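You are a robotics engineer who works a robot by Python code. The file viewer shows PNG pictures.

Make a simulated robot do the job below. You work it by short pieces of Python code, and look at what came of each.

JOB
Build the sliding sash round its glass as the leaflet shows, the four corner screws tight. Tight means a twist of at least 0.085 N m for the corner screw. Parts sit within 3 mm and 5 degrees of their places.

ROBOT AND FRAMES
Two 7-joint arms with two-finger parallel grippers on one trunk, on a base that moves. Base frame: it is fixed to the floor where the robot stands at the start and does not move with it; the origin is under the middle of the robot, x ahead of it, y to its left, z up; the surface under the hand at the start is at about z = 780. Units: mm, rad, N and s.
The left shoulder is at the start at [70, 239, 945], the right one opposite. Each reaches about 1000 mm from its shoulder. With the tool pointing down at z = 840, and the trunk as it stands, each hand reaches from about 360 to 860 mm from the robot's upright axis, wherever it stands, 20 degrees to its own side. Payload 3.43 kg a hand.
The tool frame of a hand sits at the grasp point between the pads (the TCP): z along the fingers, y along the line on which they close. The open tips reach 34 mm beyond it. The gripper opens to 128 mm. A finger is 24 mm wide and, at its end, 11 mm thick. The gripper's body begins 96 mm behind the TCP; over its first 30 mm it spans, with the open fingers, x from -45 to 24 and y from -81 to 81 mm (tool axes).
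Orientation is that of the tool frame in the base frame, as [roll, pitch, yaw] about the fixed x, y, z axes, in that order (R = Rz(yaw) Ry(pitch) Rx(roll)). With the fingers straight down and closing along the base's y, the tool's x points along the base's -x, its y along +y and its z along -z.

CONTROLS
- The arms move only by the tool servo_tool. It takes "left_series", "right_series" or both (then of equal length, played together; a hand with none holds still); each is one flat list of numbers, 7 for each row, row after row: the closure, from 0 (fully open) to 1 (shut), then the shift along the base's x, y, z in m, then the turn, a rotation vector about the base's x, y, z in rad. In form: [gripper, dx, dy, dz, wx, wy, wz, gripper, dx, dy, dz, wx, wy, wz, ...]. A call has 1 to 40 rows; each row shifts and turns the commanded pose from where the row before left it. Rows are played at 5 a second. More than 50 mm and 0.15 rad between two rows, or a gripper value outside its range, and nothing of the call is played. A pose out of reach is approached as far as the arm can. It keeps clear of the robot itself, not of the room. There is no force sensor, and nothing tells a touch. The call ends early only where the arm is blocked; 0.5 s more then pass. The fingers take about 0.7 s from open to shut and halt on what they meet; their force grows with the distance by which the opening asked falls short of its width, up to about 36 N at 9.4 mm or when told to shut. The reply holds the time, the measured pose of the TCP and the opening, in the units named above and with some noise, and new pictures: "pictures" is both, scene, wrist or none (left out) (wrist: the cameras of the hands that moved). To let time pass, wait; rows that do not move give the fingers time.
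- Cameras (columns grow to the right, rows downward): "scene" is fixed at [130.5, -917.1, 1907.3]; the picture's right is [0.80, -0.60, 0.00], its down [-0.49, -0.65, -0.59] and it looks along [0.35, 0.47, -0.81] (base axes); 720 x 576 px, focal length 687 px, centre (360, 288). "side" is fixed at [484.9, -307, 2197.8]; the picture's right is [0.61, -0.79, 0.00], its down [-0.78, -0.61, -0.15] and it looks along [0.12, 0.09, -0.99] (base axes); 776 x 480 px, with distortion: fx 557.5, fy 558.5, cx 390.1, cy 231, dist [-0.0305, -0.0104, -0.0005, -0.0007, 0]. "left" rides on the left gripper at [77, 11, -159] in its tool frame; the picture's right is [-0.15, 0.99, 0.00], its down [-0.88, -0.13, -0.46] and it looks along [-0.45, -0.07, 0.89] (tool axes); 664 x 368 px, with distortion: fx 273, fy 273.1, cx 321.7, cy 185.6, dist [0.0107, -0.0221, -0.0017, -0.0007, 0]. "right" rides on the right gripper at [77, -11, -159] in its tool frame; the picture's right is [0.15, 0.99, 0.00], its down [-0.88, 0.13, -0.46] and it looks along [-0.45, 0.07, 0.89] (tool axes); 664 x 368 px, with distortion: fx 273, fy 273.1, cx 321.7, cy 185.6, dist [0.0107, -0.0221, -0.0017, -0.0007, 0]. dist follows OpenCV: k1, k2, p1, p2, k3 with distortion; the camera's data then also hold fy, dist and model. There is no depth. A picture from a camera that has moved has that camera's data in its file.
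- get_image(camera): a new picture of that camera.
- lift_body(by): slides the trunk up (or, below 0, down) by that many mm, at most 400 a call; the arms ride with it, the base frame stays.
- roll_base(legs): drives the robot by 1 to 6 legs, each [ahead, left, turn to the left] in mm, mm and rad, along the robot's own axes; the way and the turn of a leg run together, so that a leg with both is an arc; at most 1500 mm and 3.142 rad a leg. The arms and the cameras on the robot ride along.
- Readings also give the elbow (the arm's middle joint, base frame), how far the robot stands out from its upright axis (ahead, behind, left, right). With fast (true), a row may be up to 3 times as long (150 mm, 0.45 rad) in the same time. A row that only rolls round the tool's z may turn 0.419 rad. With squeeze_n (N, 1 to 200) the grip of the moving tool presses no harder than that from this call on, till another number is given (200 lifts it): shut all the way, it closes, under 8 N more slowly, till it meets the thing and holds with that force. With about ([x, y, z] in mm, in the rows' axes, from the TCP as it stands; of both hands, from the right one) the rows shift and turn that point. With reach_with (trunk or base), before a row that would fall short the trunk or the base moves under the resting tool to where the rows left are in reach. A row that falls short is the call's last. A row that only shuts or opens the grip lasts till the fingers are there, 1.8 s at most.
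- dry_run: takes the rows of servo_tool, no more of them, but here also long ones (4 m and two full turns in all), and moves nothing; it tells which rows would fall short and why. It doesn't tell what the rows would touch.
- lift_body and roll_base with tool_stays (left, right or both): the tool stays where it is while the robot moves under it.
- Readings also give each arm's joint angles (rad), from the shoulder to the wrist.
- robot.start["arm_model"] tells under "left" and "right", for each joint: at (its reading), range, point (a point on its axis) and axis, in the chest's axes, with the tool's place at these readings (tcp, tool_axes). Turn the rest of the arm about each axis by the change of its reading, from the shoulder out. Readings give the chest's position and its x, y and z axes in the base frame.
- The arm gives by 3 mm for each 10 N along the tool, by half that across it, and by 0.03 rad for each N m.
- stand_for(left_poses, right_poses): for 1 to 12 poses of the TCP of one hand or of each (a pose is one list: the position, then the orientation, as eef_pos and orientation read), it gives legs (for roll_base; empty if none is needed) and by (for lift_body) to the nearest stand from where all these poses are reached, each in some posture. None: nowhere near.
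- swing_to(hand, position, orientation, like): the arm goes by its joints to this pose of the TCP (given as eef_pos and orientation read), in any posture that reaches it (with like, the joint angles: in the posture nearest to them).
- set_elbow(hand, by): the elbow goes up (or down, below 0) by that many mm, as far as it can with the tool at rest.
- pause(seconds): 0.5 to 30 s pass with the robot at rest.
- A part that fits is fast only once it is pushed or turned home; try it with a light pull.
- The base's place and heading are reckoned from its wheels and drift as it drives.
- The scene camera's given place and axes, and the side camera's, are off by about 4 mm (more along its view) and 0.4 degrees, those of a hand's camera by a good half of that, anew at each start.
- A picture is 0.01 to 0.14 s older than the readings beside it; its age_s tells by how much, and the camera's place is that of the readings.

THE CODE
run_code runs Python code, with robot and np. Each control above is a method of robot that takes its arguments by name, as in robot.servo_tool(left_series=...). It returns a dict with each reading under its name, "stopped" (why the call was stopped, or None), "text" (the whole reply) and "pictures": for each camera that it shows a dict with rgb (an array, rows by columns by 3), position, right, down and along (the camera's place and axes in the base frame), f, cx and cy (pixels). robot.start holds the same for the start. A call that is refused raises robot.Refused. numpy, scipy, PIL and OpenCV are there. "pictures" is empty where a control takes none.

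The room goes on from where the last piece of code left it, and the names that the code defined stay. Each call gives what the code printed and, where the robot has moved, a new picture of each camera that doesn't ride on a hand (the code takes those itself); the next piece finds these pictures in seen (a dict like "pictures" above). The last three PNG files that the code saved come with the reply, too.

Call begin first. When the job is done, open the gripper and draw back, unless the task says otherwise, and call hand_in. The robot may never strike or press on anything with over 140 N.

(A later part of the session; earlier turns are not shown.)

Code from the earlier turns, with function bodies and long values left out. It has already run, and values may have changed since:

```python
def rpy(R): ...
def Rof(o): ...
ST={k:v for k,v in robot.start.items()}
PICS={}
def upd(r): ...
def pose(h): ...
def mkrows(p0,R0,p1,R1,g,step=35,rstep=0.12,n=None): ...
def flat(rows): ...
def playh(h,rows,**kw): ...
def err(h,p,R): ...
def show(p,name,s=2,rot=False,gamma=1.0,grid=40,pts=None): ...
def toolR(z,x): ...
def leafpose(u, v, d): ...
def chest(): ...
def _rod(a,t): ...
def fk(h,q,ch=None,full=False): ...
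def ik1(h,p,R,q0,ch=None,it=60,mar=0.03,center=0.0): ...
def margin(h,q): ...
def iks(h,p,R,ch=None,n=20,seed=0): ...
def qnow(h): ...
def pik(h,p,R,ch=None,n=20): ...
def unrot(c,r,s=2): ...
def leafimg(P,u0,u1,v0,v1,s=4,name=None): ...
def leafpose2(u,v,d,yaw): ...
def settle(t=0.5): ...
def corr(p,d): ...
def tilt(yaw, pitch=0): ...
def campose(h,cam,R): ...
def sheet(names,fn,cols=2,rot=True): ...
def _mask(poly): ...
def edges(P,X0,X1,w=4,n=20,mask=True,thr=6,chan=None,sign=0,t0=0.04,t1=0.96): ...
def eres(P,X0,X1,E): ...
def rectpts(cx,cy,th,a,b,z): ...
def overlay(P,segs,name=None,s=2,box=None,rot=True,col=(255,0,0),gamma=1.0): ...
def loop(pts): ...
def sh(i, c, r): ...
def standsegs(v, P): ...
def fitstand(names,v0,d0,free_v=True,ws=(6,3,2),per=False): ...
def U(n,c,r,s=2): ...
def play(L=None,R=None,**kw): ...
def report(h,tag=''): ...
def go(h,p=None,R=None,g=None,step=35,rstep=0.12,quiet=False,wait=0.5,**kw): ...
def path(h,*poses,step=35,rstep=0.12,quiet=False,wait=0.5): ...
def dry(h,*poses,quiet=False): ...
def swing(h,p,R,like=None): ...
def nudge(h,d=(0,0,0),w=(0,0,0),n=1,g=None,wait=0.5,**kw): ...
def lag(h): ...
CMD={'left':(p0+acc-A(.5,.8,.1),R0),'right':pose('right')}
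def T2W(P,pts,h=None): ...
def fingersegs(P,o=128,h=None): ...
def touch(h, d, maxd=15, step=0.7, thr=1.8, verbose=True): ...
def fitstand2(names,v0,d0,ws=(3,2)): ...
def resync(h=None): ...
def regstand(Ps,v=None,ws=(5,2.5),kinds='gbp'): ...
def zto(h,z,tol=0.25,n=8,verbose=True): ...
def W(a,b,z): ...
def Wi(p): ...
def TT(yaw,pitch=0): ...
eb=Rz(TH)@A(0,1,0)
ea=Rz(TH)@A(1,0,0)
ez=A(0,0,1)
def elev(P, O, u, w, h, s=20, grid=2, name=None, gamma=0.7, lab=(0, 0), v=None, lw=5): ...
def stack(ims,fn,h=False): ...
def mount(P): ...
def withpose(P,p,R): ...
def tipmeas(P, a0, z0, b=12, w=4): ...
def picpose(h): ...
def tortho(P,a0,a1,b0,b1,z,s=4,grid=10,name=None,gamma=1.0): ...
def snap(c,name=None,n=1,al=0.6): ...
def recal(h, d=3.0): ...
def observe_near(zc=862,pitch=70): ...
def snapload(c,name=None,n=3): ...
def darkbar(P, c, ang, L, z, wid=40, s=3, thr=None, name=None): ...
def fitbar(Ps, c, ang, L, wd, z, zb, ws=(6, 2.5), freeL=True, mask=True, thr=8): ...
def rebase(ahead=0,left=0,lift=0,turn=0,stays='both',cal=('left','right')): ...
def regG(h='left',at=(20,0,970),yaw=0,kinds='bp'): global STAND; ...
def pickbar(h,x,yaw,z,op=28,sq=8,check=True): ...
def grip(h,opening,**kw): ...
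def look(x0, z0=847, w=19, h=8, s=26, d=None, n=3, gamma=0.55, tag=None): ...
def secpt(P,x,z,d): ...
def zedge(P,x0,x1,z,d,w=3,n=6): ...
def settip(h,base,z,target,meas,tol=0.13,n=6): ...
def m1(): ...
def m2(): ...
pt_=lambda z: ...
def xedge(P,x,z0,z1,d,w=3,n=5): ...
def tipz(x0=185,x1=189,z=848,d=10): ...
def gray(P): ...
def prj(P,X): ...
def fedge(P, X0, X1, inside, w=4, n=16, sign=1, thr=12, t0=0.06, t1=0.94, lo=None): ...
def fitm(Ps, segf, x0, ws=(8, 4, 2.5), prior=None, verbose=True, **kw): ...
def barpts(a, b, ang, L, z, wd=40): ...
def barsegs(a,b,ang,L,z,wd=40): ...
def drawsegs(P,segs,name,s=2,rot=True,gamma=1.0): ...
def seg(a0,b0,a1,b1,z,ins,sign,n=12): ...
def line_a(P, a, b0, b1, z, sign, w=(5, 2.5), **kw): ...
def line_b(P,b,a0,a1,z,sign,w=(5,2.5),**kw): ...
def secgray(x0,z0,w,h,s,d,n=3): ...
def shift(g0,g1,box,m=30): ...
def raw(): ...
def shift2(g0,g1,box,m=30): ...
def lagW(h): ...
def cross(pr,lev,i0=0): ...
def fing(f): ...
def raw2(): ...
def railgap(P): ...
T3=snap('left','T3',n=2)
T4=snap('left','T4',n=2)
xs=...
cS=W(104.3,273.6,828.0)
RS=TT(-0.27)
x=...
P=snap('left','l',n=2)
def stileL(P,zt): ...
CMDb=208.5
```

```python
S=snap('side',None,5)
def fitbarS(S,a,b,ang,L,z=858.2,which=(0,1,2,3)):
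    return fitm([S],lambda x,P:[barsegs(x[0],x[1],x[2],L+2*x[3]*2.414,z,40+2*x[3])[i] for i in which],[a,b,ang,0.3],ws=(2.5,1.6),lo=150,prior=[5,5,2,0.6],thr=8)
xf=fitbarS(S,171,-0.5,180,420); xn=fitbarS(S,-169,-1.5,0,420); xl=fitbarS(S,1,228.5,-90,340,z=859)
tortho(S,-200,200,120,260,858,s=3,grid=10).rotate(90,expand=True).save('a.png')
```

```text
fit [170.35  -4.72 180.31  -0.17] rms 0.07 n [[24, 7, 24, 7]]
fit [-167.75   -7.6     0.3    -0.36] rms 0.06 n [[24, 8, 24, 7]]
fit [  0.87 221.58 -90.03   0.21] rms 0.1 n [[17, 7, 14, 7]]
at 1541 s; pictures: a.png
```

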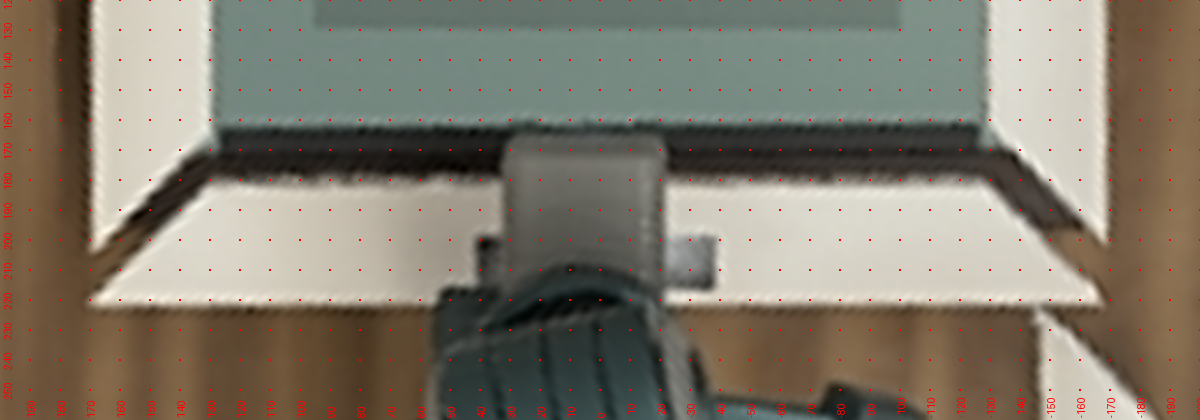

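```python
go('left',W(0.3,202,887.2),TT(0.3),step=3); print(lagW('left'))
ims=[]
for b in (199,196,193):
    go('left',W(0.3,b,887.2),TT(0.3),step=1.5,quiet=True); print(b,lagW('left'))
    if lagW('left')[1]<-1.5: break
P=snap('left','l',n=2,al=0); tortho(P,-100,100,130,230,858,s=5,grid=10).rotate(90,expand=True).save('b.png')
S=snap('side',None,5)
xf=fitbarS(S,*xf[:3],420); xn=fitbarS(S,*xn[:3],420); xl=fitbarS(S,0.2,206,-89.7,340,which=(0,2))
tortho(S,-200,200,120,260,858,s=3,grid=10).rotate(90,expand=True).save('a.png')
```

```text
left at [475.5 -18.4 888.2] cmd-meas [-1.   2.3 -1. ] [-0.1 -0.  -0.1] open 39.0
[-0.6  2.4 -1. ]
199 [-1.1  2.4  0.5]
196 [-1.1 -0.3  0.4]
193 [-0.4 -0.7  0.1]
fit [170.39  -5.11 180.29  -0.22] rms 0.08 n [[24, 7, 24, 7]]
fit [-167.76   -7.74    0.3    -0.4 ] rms 0.06 n [[24, 7, 24, 8]]
fit [  0.18 209.08 -89.55   0.1 ] rms 0.08 n [[17, 18]]
at 1546 s; pictures: scene, side, b.png, a.png
```

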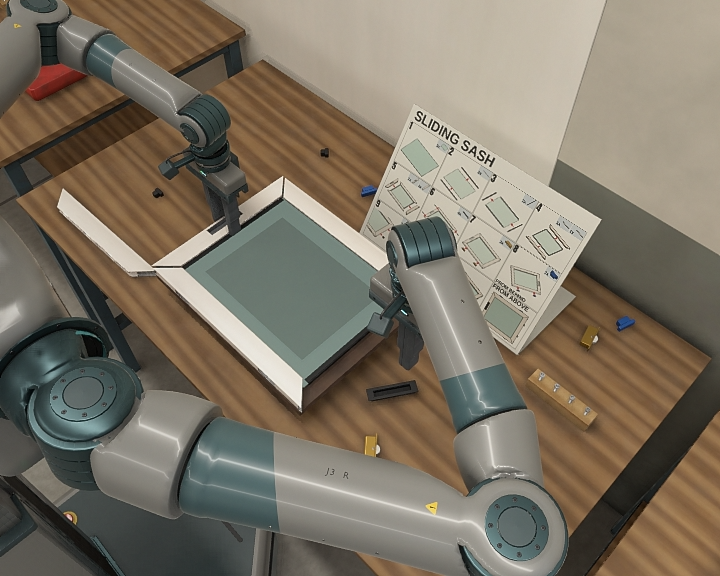

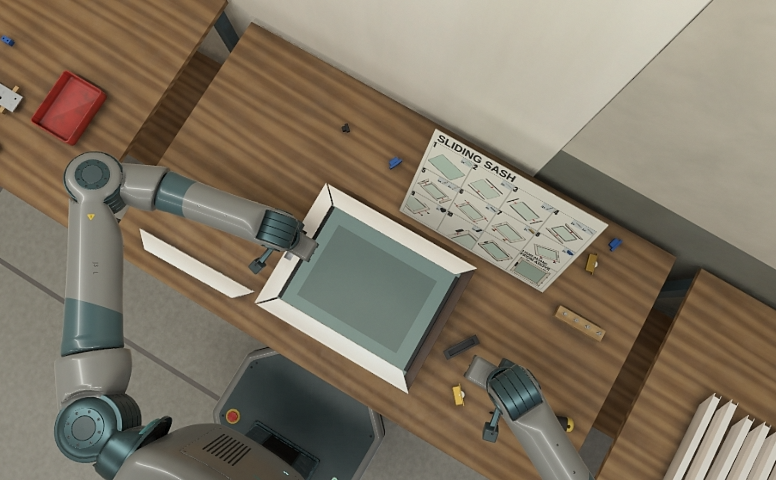

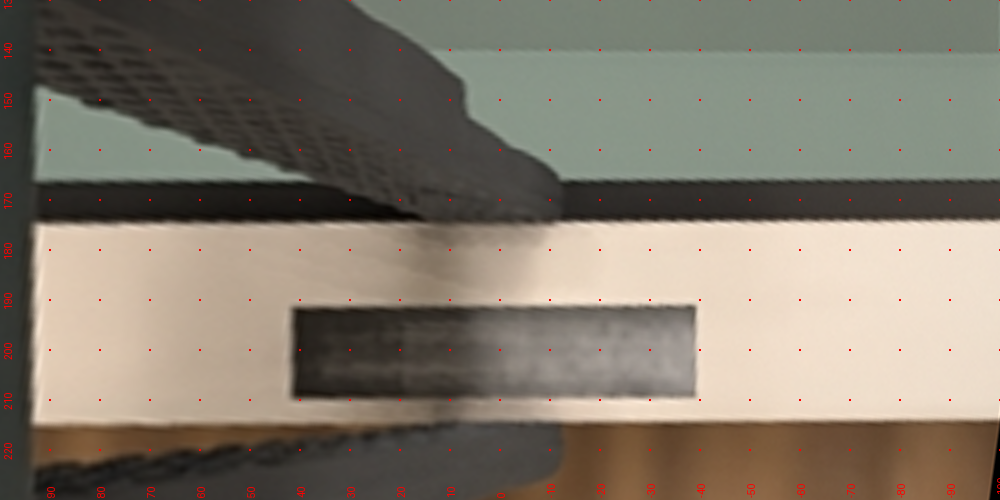

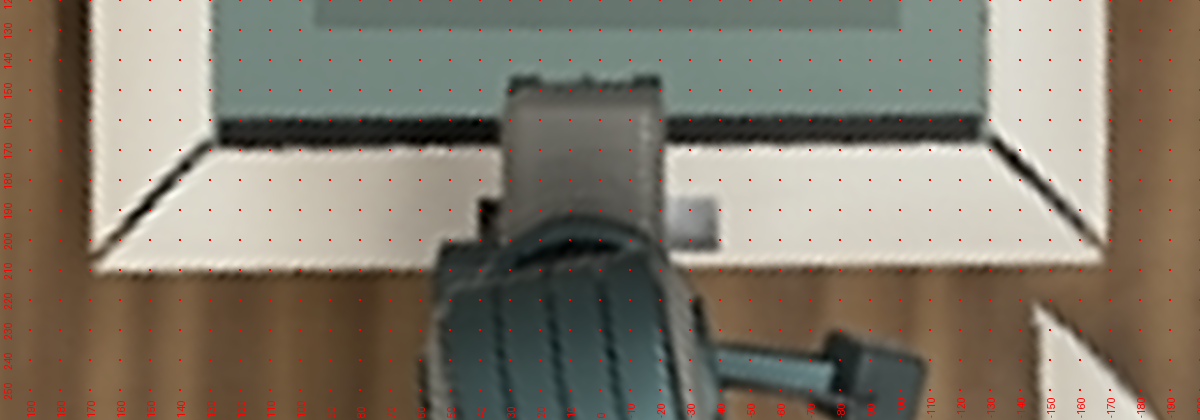

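```python
go('left',W(0.3,203,887.2),TT(0.3),step=2); print(lagW('left'))
P=snap('left','l',n=3)
def glassb(P):
    g=line_b(P,166,-80,-20,852.6,-1,w=(6,2.5)); pd=line_b(P,139,-80,-20,846.5,1,w=(6,2.5),thr=2)
    return g.round(2),pd.round(2),round(g.mean()-pd.mean(),2)
print(glassb(P), 'stile inner',line_b(P,183,-80,-20,858.5,1),'outer',line_b(P,223,-80,-45,858.5,-1))
print('before:',glassb(PICS['T4']) if False else '')
tortho(P,-100,100,130,230,858,s=5,grid=10,gamma=0.6).rotate(90,expand=True).save('b.png')
p,R=campose('right',W(0,-20,905),TT(90,50)); print(Wi(p))
ps=[(W(-20,-150,1000),TT(60)),(p+ez*60-eb*40,R),(p+ez*20-eb*30,R)]
print(dry('right',*ps))
```

```text
left at [475.2 -17.7 886.7] cmd-meas [-0.8  2.6  0.5] [-0.2 -0.1 -0.1] open 39.1
[-0.4  2.7  0.5]
Traceback (most recent call last):
  File "code174", line 4, in glassb
    g=line_b(P,166,-80,-20,852.6,-1,w=(6,2.5)); pd=line_b(P,139,-80,-20,846.5,1,w=(6,2.5),thr=2)
  File "code139", line 9, in line_b
    return fitm([P],lambda x,P:[seg(a0,x[0],a1,x[1],z,(0,1),sign,20)],[b,b],ws=w,verbose=False,t0=0,t1=1,**kw)
  File "code132", line 35, in fitm
    o=least_squares(res,x,loss='soft_l1',f_scale=0.3); x=o.x
  File "code132", line 34, in res
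    return np.concatenate(r)
           ~~~~~~~~~~~~~~^^^
ValueError: need at least one array to concatenate
at 1548 s; pictures: scene, side
```

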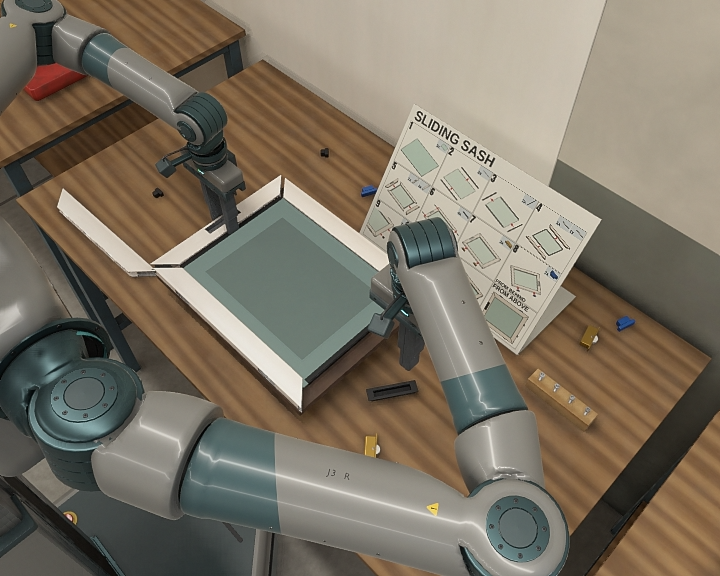

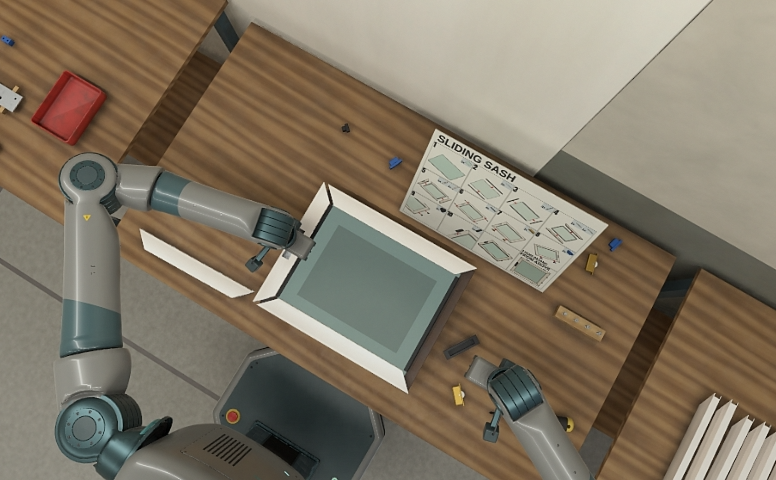

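```python
def glassb(P):
    g=line_b(P,165,-80,-20,852.6,-1,w=(6,2.5)); pd=line_b(P,138,-80,-20,846.5,1,w=(8,2.5),thr=1)
    return g.round(2),pd.round(2),round(g.mean()-pd.mean(),2)
tortho(P,-100,100,120,230,852.6,s=5,grid=10,gamma=0.6).rotate(90,expand=True).save('b.png')
try: print(glassb(P))
except Exception as e: print(e)
p,R=campose('right',W(-40,-110,900),TT(90,55)); print(Wi(p))
ps=[(W(-40,-150,1000),TT(60)),(p+ez*60-eb*40,R),(p+ez*20,R)]
if dry('right',*ps):
    path('right',*ps,step=25); grip('right',128)
    Q=snap('right','r',n=3); show(Q,'r.png',rot=True)
```

```text
need at least one array to concatenate
[-51.     64.411 871.876]
7 rows: every row is in reach
 right at [ 443.9 -156.3  892. ] cmd-meas [-1.8 -3.  -0.1] [ 0.2  0.3 -0. ] open 0.2
right opening 128.5
at 1556 s; pictures: scene, side, b.png, r.png
```

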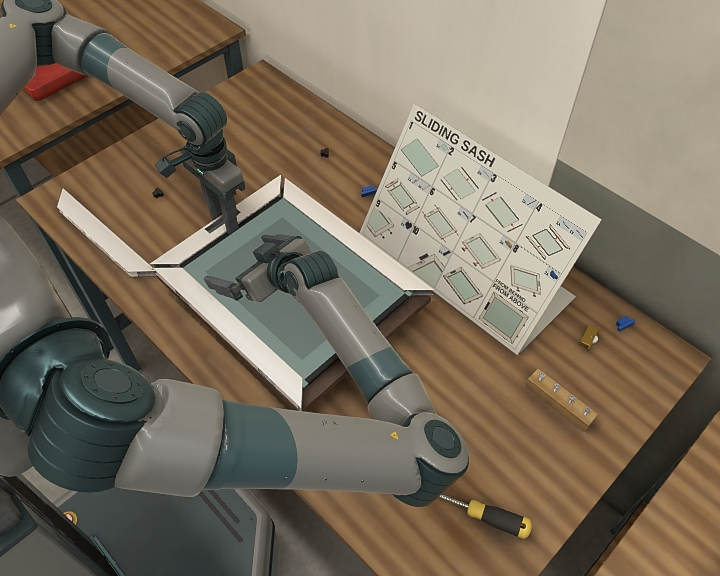

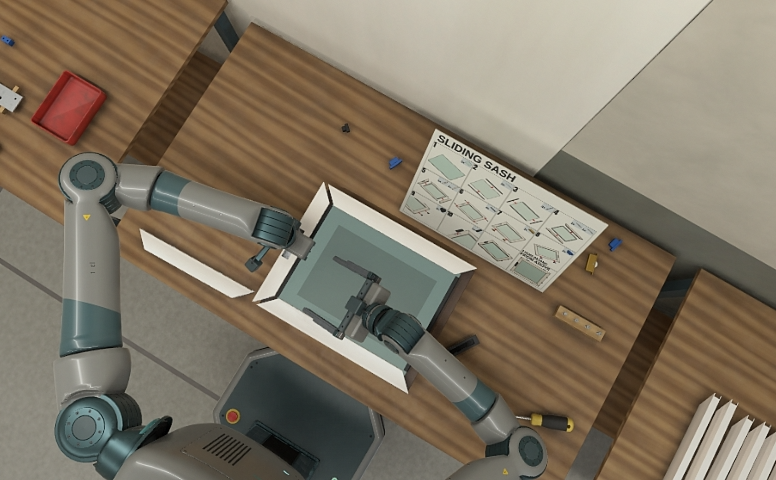

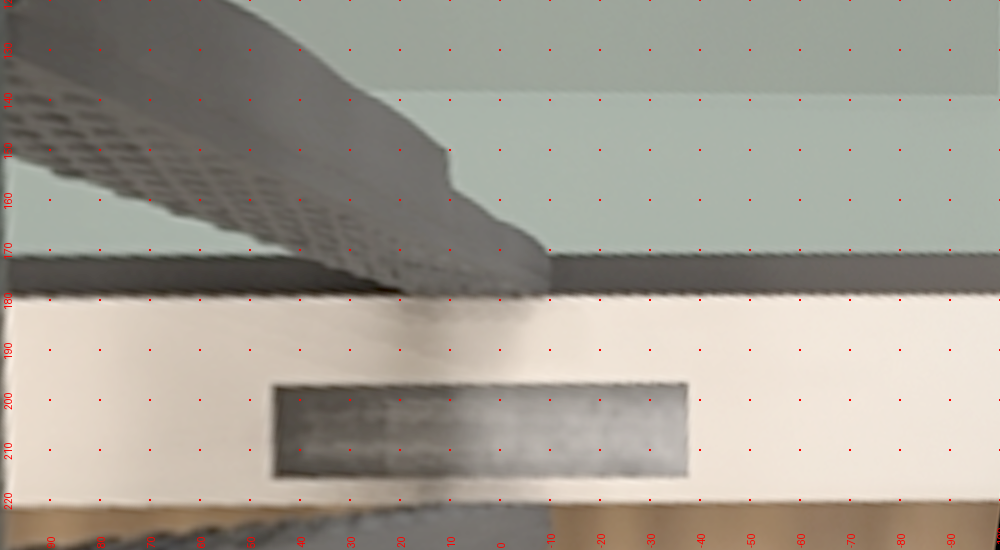

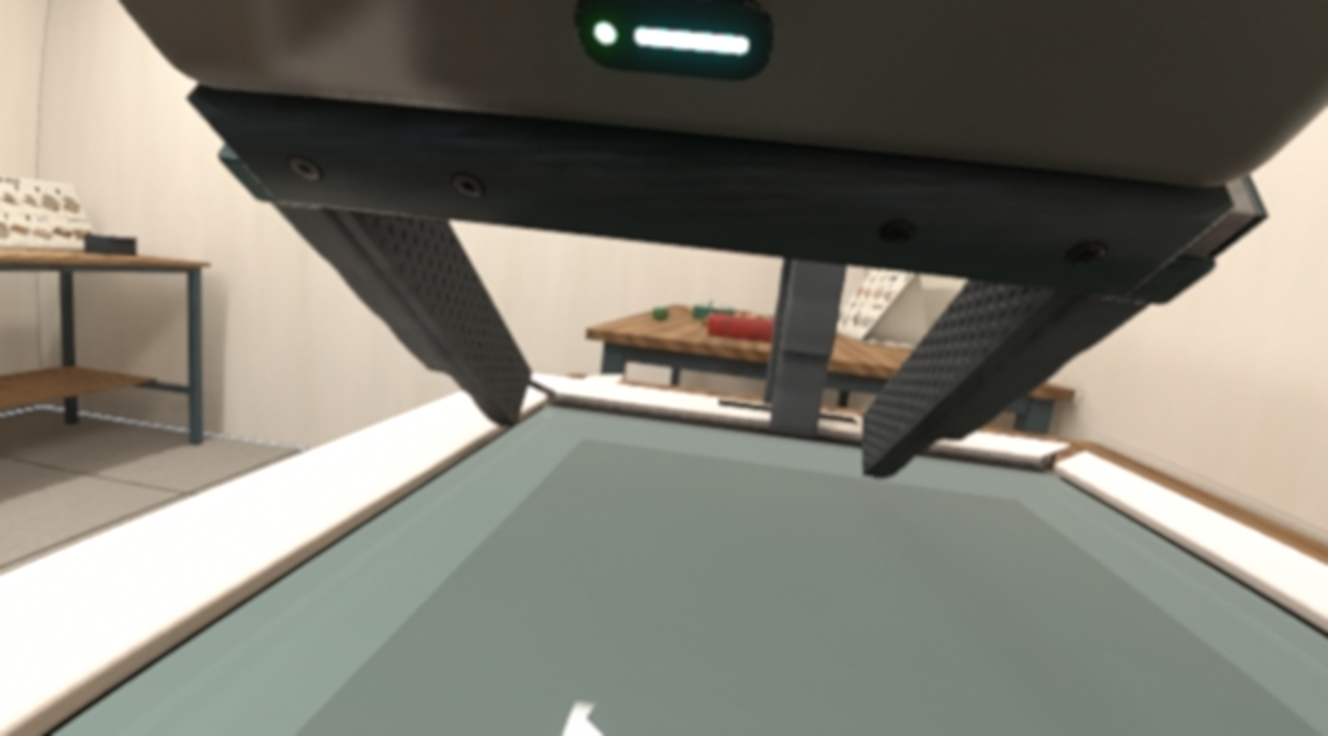

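```python
path('right',(CMD['right'][0]+ez*70-eb*40,None),(W(-20,-120,1000),TT(60)),(W(20,-170,960),TT(0)),step=25)
Q=snap('right','r',n=3)
tortho(Q,-100,180,-230,-100,852.6,s=3.5,grid=10,gamma=0.8).rotate(90,expand=True).save('b.png')
print('right gasket inner',line_b(Q,-172,-60,60,852.6,1,w=(8,3)),'pad',line_b(Q,-139,-60,60,846.5,-1,w=(8,3),thr=1))
S2=snap('side',None,5)
stack([tortho(S_,-200,200,120,260,858,s=3,grid=10).rotate(90,expand=True) for S_ in (S,S2)],'a.png')
```

```text
right at [ 546.6 -380.6  961.6] cmd-meas [-2.7 -1.5 -1.6] [ 0.1 -0.3 -0.3] open 128.5
right gasket inner [-174.981 -174.758] pad [-140.859 -141.103]
at 1562 s; pictures: scene, side, b.png, a.png
```

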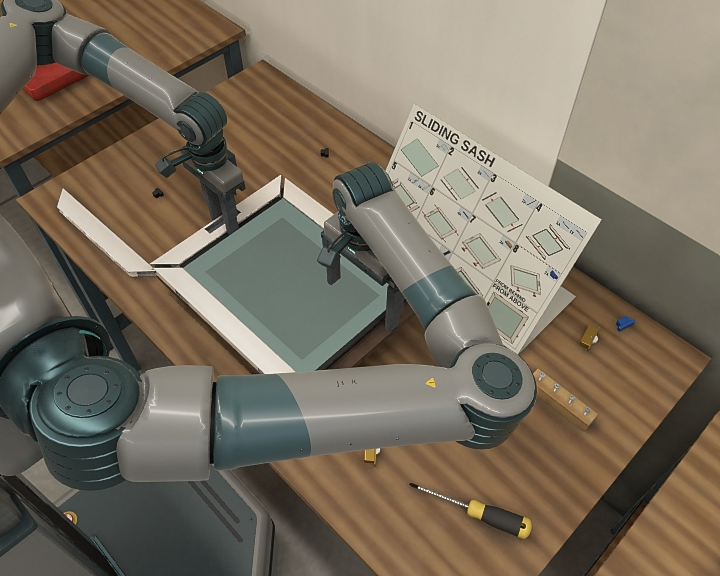

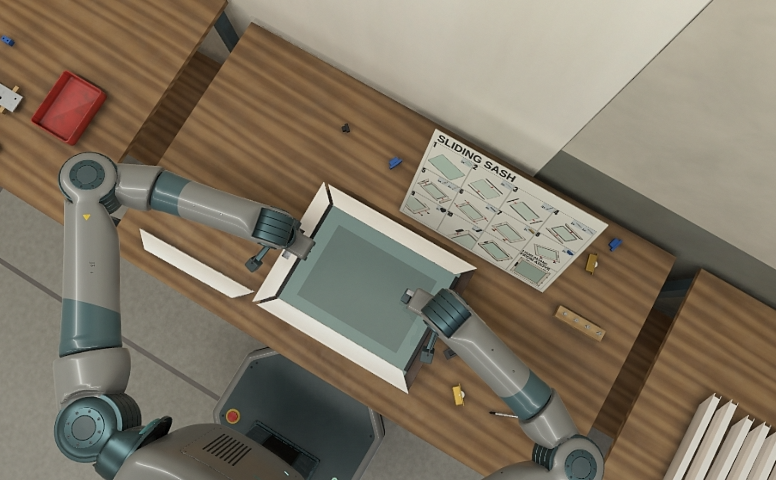

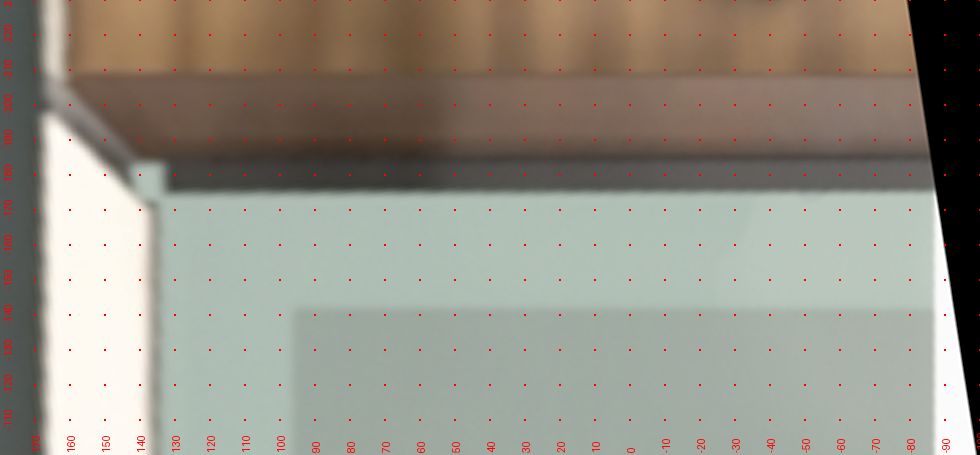

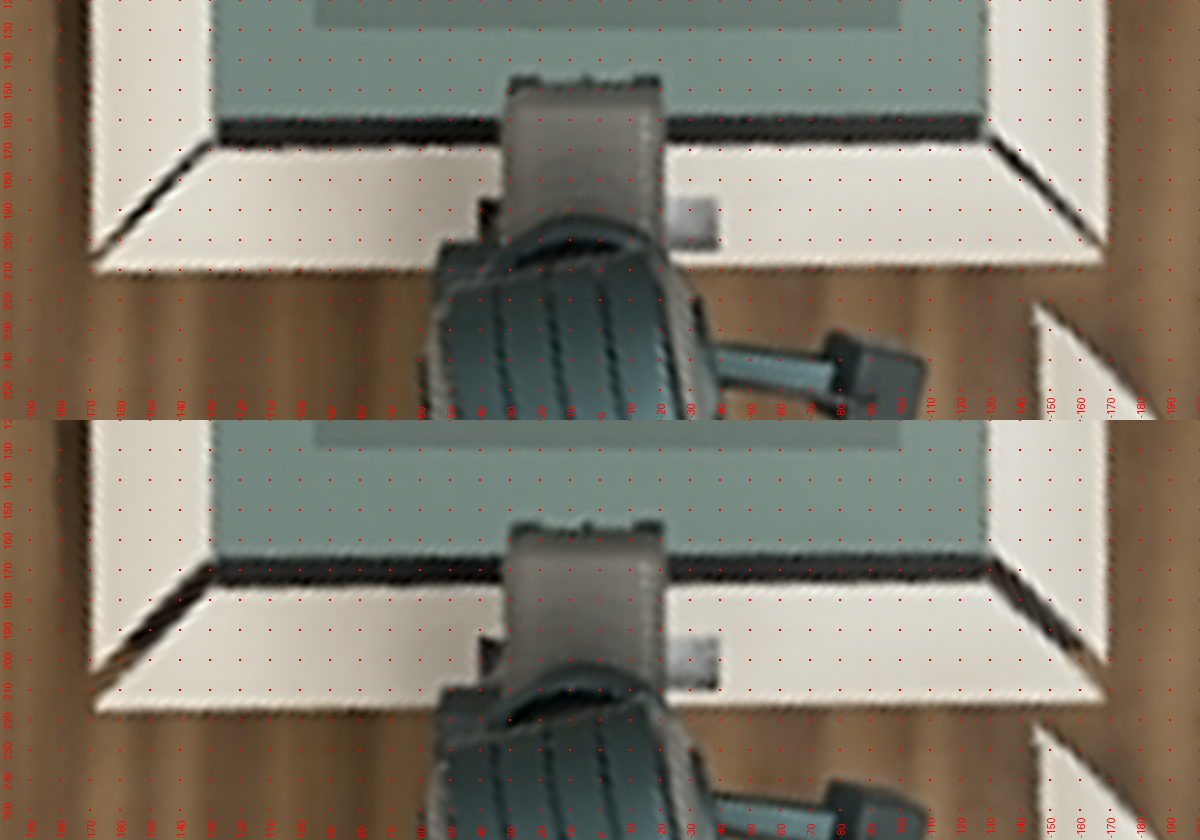

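```python
grip('left',46,squeeze_n=200)
nudge('left',ez*6,n=3); nudge('left',ez*14,n=2)
P=snap('left','l',n=3)
I1=tortho(P,-110,130,130,235,852.6,s=4.5,grid=10,gamma=0.6).rotate(90,expand=True); I1.save('b.png')
S2=snap('side',None,5)
tortho(S2,-200,200,120,260,858,s=3,grid=10).rotate(90,expand=True).save('a.png')
```

```text
left opening 46.5
at 1566 s; pictures: scene, side, b.png, a.png
```

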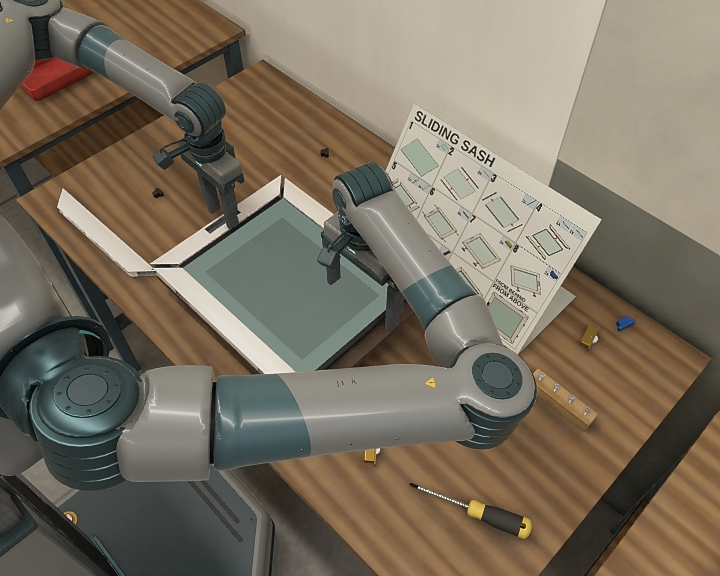

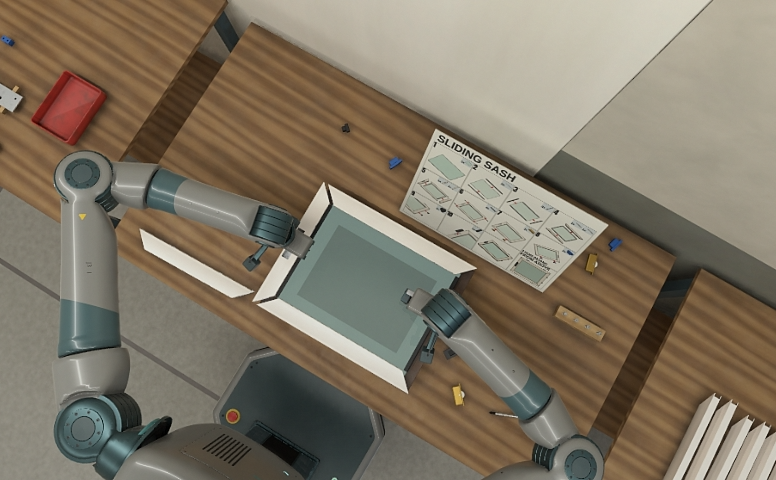

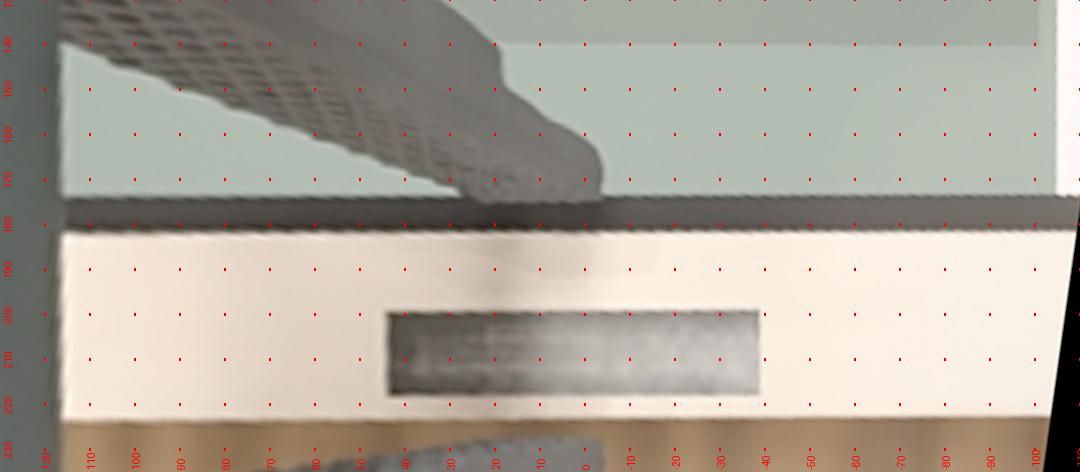

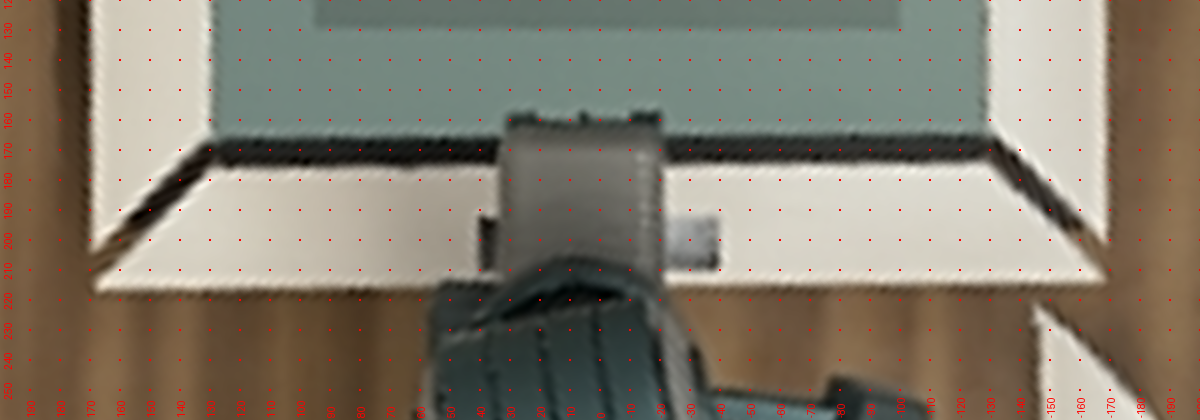

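```python
grip('right',0)
path('right',(W(1,-206,930),TT(0)),(W(1,-206,885),TT(0)),step=20); go('right',W(1,-206,877.5),step=4)
grip('left',0)
path('left',(W(1,240,907),TT(0)),step=15); go('left',W(1,240,880),step=10,quiet=True); go('left',W(1,240,877),step=3)
def rg():
    Q=snap('right','r',n=2,al=0)
    g=line_b(Q,-174,-75,-25,852.6,1,w=(8,3)); pd=line_b(Q,-141,-75,-25,846.5,-1,w=(8,3),thr=1)
    return round(g.mean()-pd.mean()+31.6,2)
def lg(P=None):
    P=P or snap('left','l',n=2,al=0)
    pd=line_b(P,139,-80,-25,846.5,1,w=(8,2.5),thr=1)
    g=line_b(P,170,-80,-25,852.6,-1,w=(9,2.5))
    s=line_b(P,215,-80,-45,858.2,-1,w=(14,2.5),lo=170)
    return 'gasket %.2f stile %.2f'%(g.mean()-pd.mean()-30.9,s.mean()-pd.mean()-71)
print('glass off',rg(),lg())
for b in (-200,-198,-196.5,-195,-193.5):
    go('right',W(1,b,877.5),step=3,quiet=True); r=rg(); print(b,lagW('right'),'glass off',r,lg())
    if r>-1.0: break
P=snap('left','l',n=2); tortho(P,-110,130,130,235,852.6,s=4.5,grid=10,gamma=0.6).rotate(90,expand=True).save('b.png')
```

```text
right opening 0.0
 right at [ 530.4 -418.   886.3] cmd-meas [-0.5 -2.3 -1.3] [ 0.2 -0.1 -0.3] open 0.0
 right at [ 531.2 -418.3  880.1] cmd-meas [-1.3 -2.  -2.6] [ 0.2 -0.1 -0.3] open 0.0
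left opening 0.1
 left at [472.2  20.3 906.6] cmd-meas [-2.1  1.4  0.4] [ 0.1  0.  -0.4] open 0.1
 left at [471.9  19.6 876.7] cmd-meas [-1.8  2.1  0.3] [-0.3  0.  -0.1] open 0.1
Traceback (most recent call last):
  File "code178", line 13, in lg
    s=line_b(P,215,-80,-45,858.2,-1,w=(14,2.5),lo=170)
  File "code139", line 9, in line_b
    return fitm([P],lambda x,P:[seg(a0,x[0],a1,x[1],z,(0,1),sign,20)],[b,b],ws=w,verbose=False,t0=0,t1=1,**kw)
  File "code132", line 35, in fitm
    o=least_squares(res,x,loss='soft_l1',f_scale=0.3); x=o.x
  File "code132", line 34, in res
    return np.concatenate(r)
           ~~~~~~~~~~~~~~^^^
ValueError: need at least one array to concatenate
at 1578 s; pictures: scene, side
```

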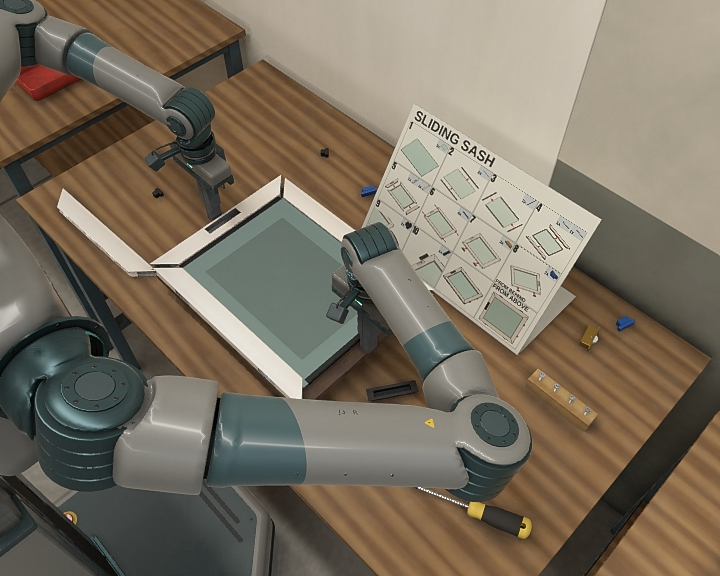

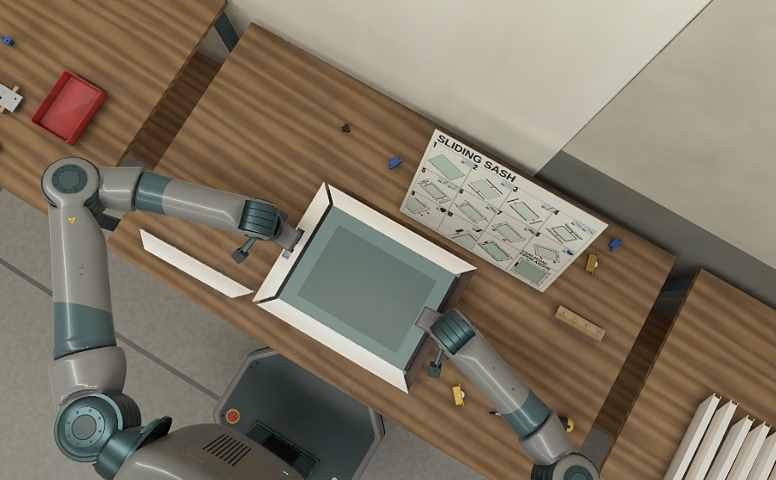

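```python
def lg(P=None,sb=180):
    P=P or snap('left','l',n=2,al=0)
    try:
        pd=line_b(P,139,-80,-25,846.5,1,w=(8,2.5),thr=1)
        g=line_b(P,171,-80,-25,852.6,-1,w=(8,2.5))
        s=line_b(P,sb,-80,-25,858.2,1,w=(10,2.5))
        return 'gasket %.2f stile %.2f'%(g.mean()-pd.mean()-30.9,s.mean()-pd.mean()-31)
    except Exception as e: return 'n/a'
print('glass off',rg(),lg())
for b in (-200,-198,-196.5,-195,-193.5,-192):
    go('right',W(1,b,877.5),step=3,quiet=True); r=rg(); print(b,lagW('right'),'glass off',r,lg())
    if r>-1.0: break
P=snap('left','l',n=2); tortho(P,-110,130,130,255,852.6,s=4.5,grid=10,gamma=0.6).rotate(90,expand=True).save('b.png')
Q=snap('right','r',n=2); tortho(Q,-100,100,-220,-120,852.6,s=4.5,grid=10,gamma=0.6).rotate(90,expand=True).save('a.png')
```

```text
glass off -2.62 gasket 4.58 stile 13.75
-200 [-0.8 -3.2 -0.8] glass off -2.57 gasket 4.58 stile 13.75
-198 [-1.3 -1.7 -1.9] glass off -2.6 gasket 4.59 stile 13.75
-196.5 [-1.  -0.8 -2. ] glass off -2.64 gasket 4.57 stile 13.73
-195 [-0.6 -0.5 -1.1] glass off -2.48 gasket 4.53 stile 13.68
-193.5 [-0.6  0.5 -1.1] glass off -2.28 gasket 4.53 stile 13.54
-192 [-2.3  1.4 -2.3] glass off -0.52 gasket 5.29 stile 13.61
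at 1585 s; pictures: scene, side, b.png, a.png
```

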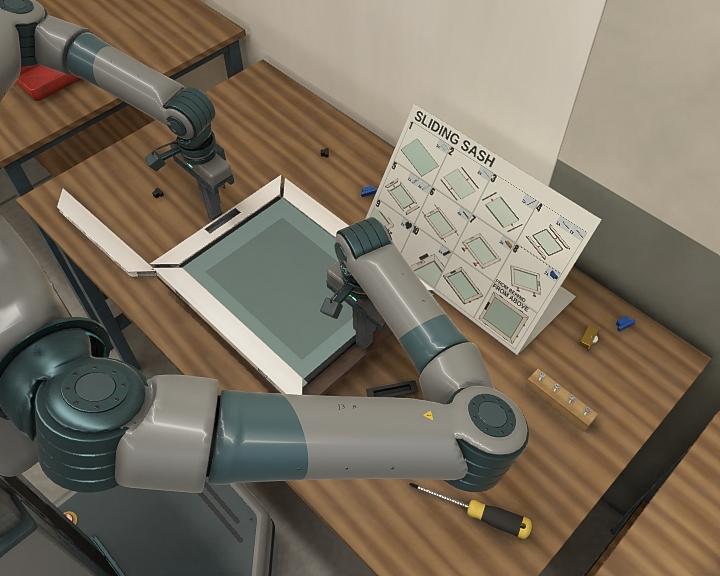

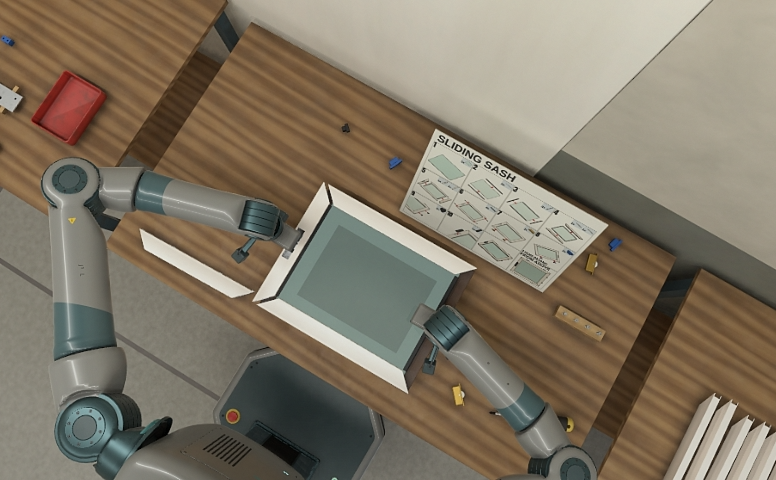

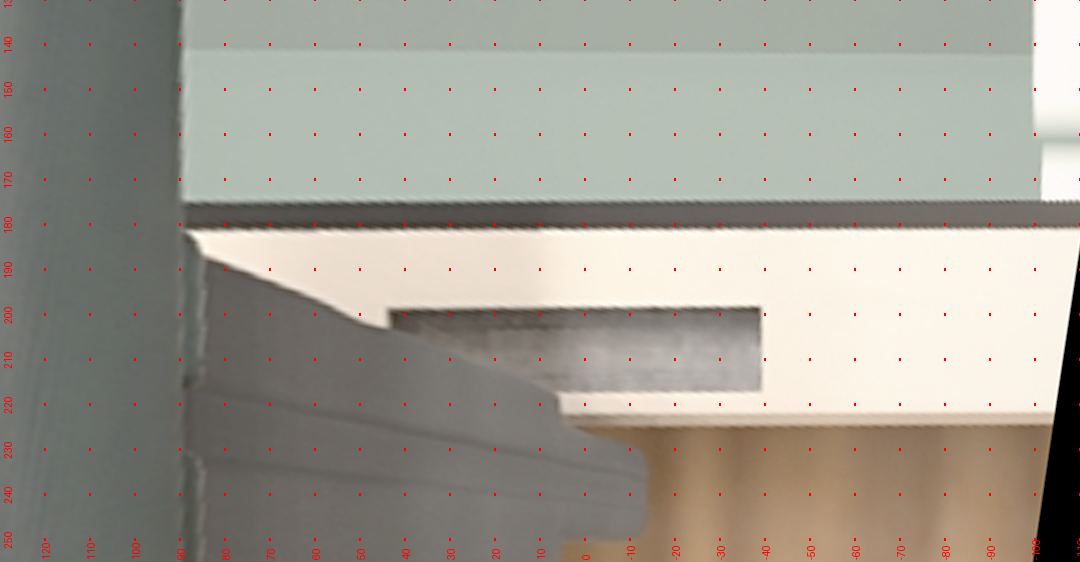

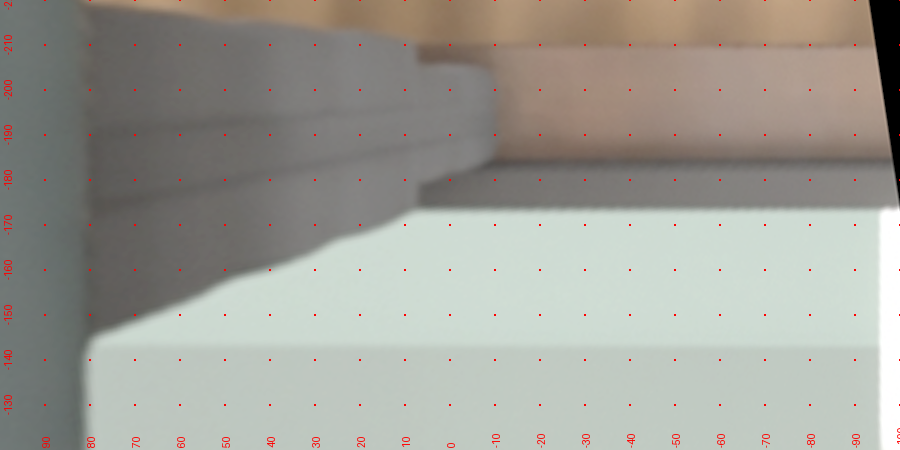

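```python
go('right',W(1,-194,877.5),step=3,quiet=True)
sb=183
for b in (233,230,227,224):
    go('left',W(1,b,877),step=1.5,quiet=True); P=snap('left','l',n=2,al=0)
    print(b,lagW('left'),lg(P,min(183,b-50)),'glass off',rg())
    if lagW('left')[1]<-0.8: break
tortho(P,-110,130,130,255,852.6,s=4.5,grid=10,gamma=0.6).rotate(90,expand=True).save('b.png')
S2=snap('side',None,5)
tortho(S2,-200,200,120,260,858,s=3,grid=10).rotate(90,expand=True).save('a.png')
```

```text
233 [-1.4  1.2  0.3] gasket 5.35 stile 13.63 glass off -0.57
230 [0.1 3.5 0.9] gasket 3.38 stile 10.49 glass off -0.55
227 [-0.8  1.9  1.5] gasket 2.12 stile 7.54 glass off -0.52
224 [-2.8  2.7  0.7] gasket 1.17 stile 4.40 glass off -0.48
at 1591 s; pictures: scene, side, b.png, a.png
```

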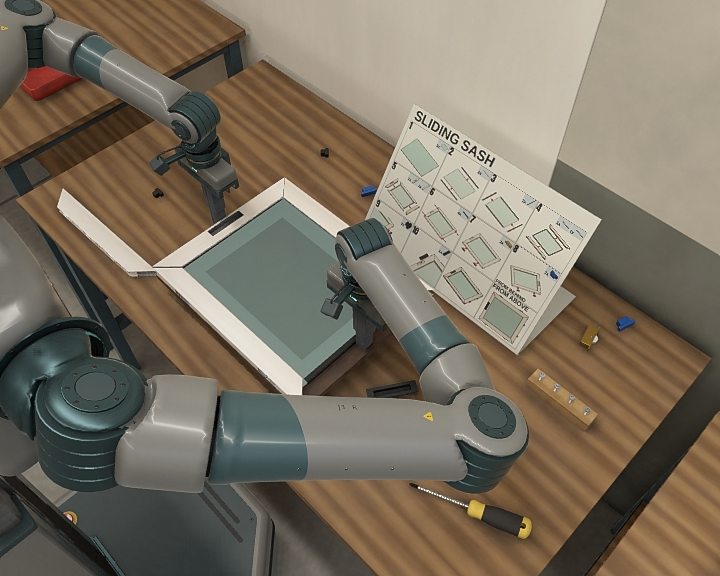

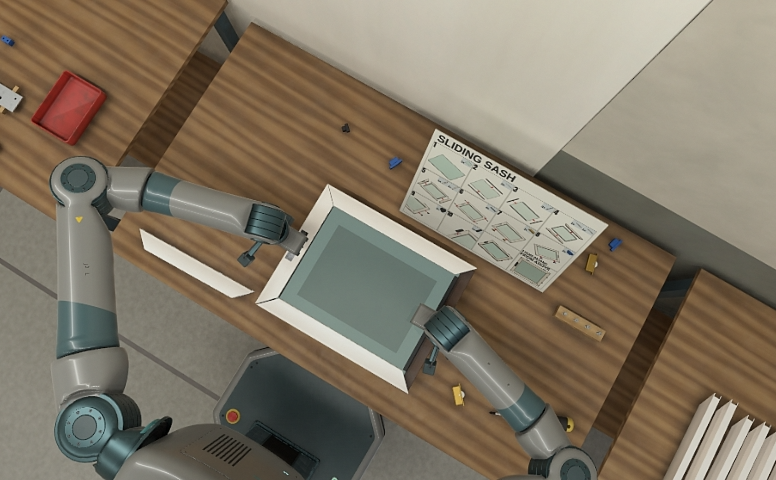

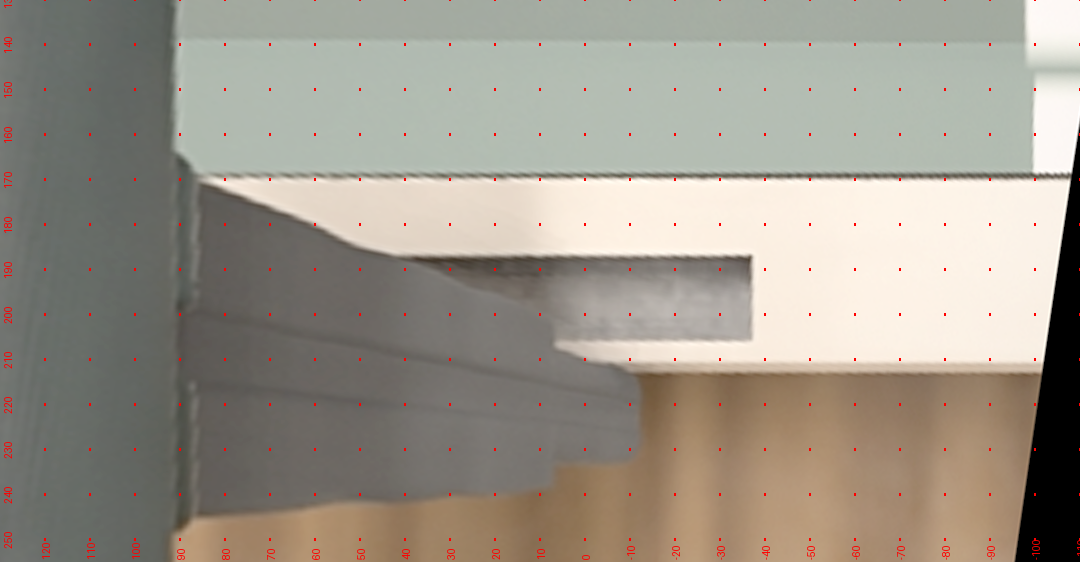

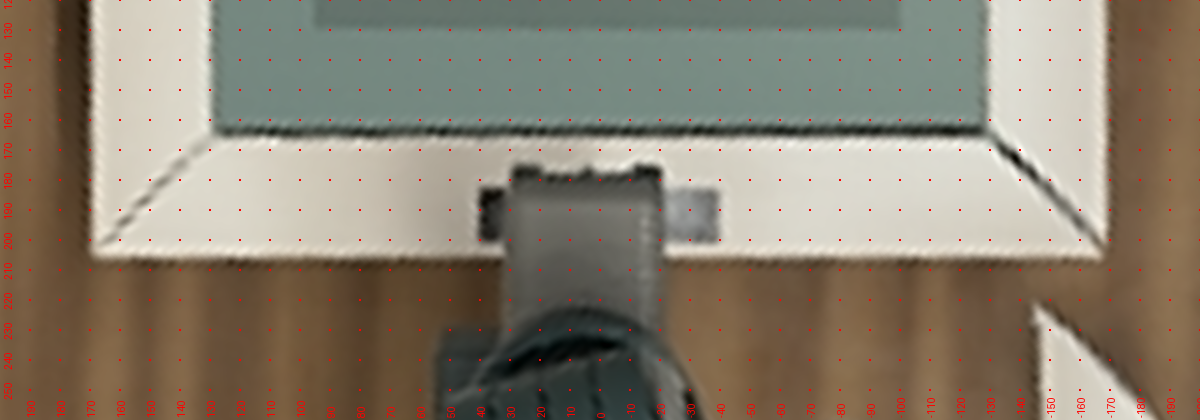

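```python
for b,br in ((221.5,None),(220,None),(218.5,-193),(217,-192),(216,None)):
    go('left',W(1,b,877),step=1.5,quiet=True)
    if br: go('right',W(1,br,877.5),step=3,quiet=True)
    P=snap('left','l',n=2,al=0)
    print(b,lagW('left'),lagW('right'),lg(P,170),'glass off',rg())
robot.pause(seconds=0.8)
go('left',W(1,219,877),step=1.5,quiet=True); go('right',W(1,-195,877.5),step=3,quiet=True)
go('left',W(1,230,877),step=5,quiet=True); go('right',W(1,-205,877.5),step=5,quiet=True)
path('left',(W(1,232,940),None),(W(40,170,965),None),step=20)
P=snap('left','l',n=3); tortho(P,-70,190,100,230,858,s=4.5,grid=10).rotate(90,expand=True).save('b.png')
S2=snap('side',None,5)
tortho(S2,-200,200,-230,230,858,s=2.2,grid=20).rotate(90,expand=True).save('a.png')
```

```text
221.5 [-1.   2.2  1.2] [-2.3 -0.4 -2.2] n/a glass off -0.48
220 [-1.2  1.7  0.9] [-2.2 -0.4 -2.2] n/a glass off -0.43
218.5 [-0.5  0.6  0.7] [-2.3  0.4 -2.2] n/a glass off -0.45
217 [-0.7 -0.6  0.7] [-2.3  1.2 -2.2] n/a glass off -0.4
216 [-0.7 -1.5  0.7] [-2.3  1.2 -2.2] n/a glass off -0.39
 left at [518.1 -45.2 963.9] cmd-meas [0.1 2.7 1.1] [-0.1 -0.   0. ] open 0.1
at 1607 s; pictures: scene, side, b.png, a.png
```

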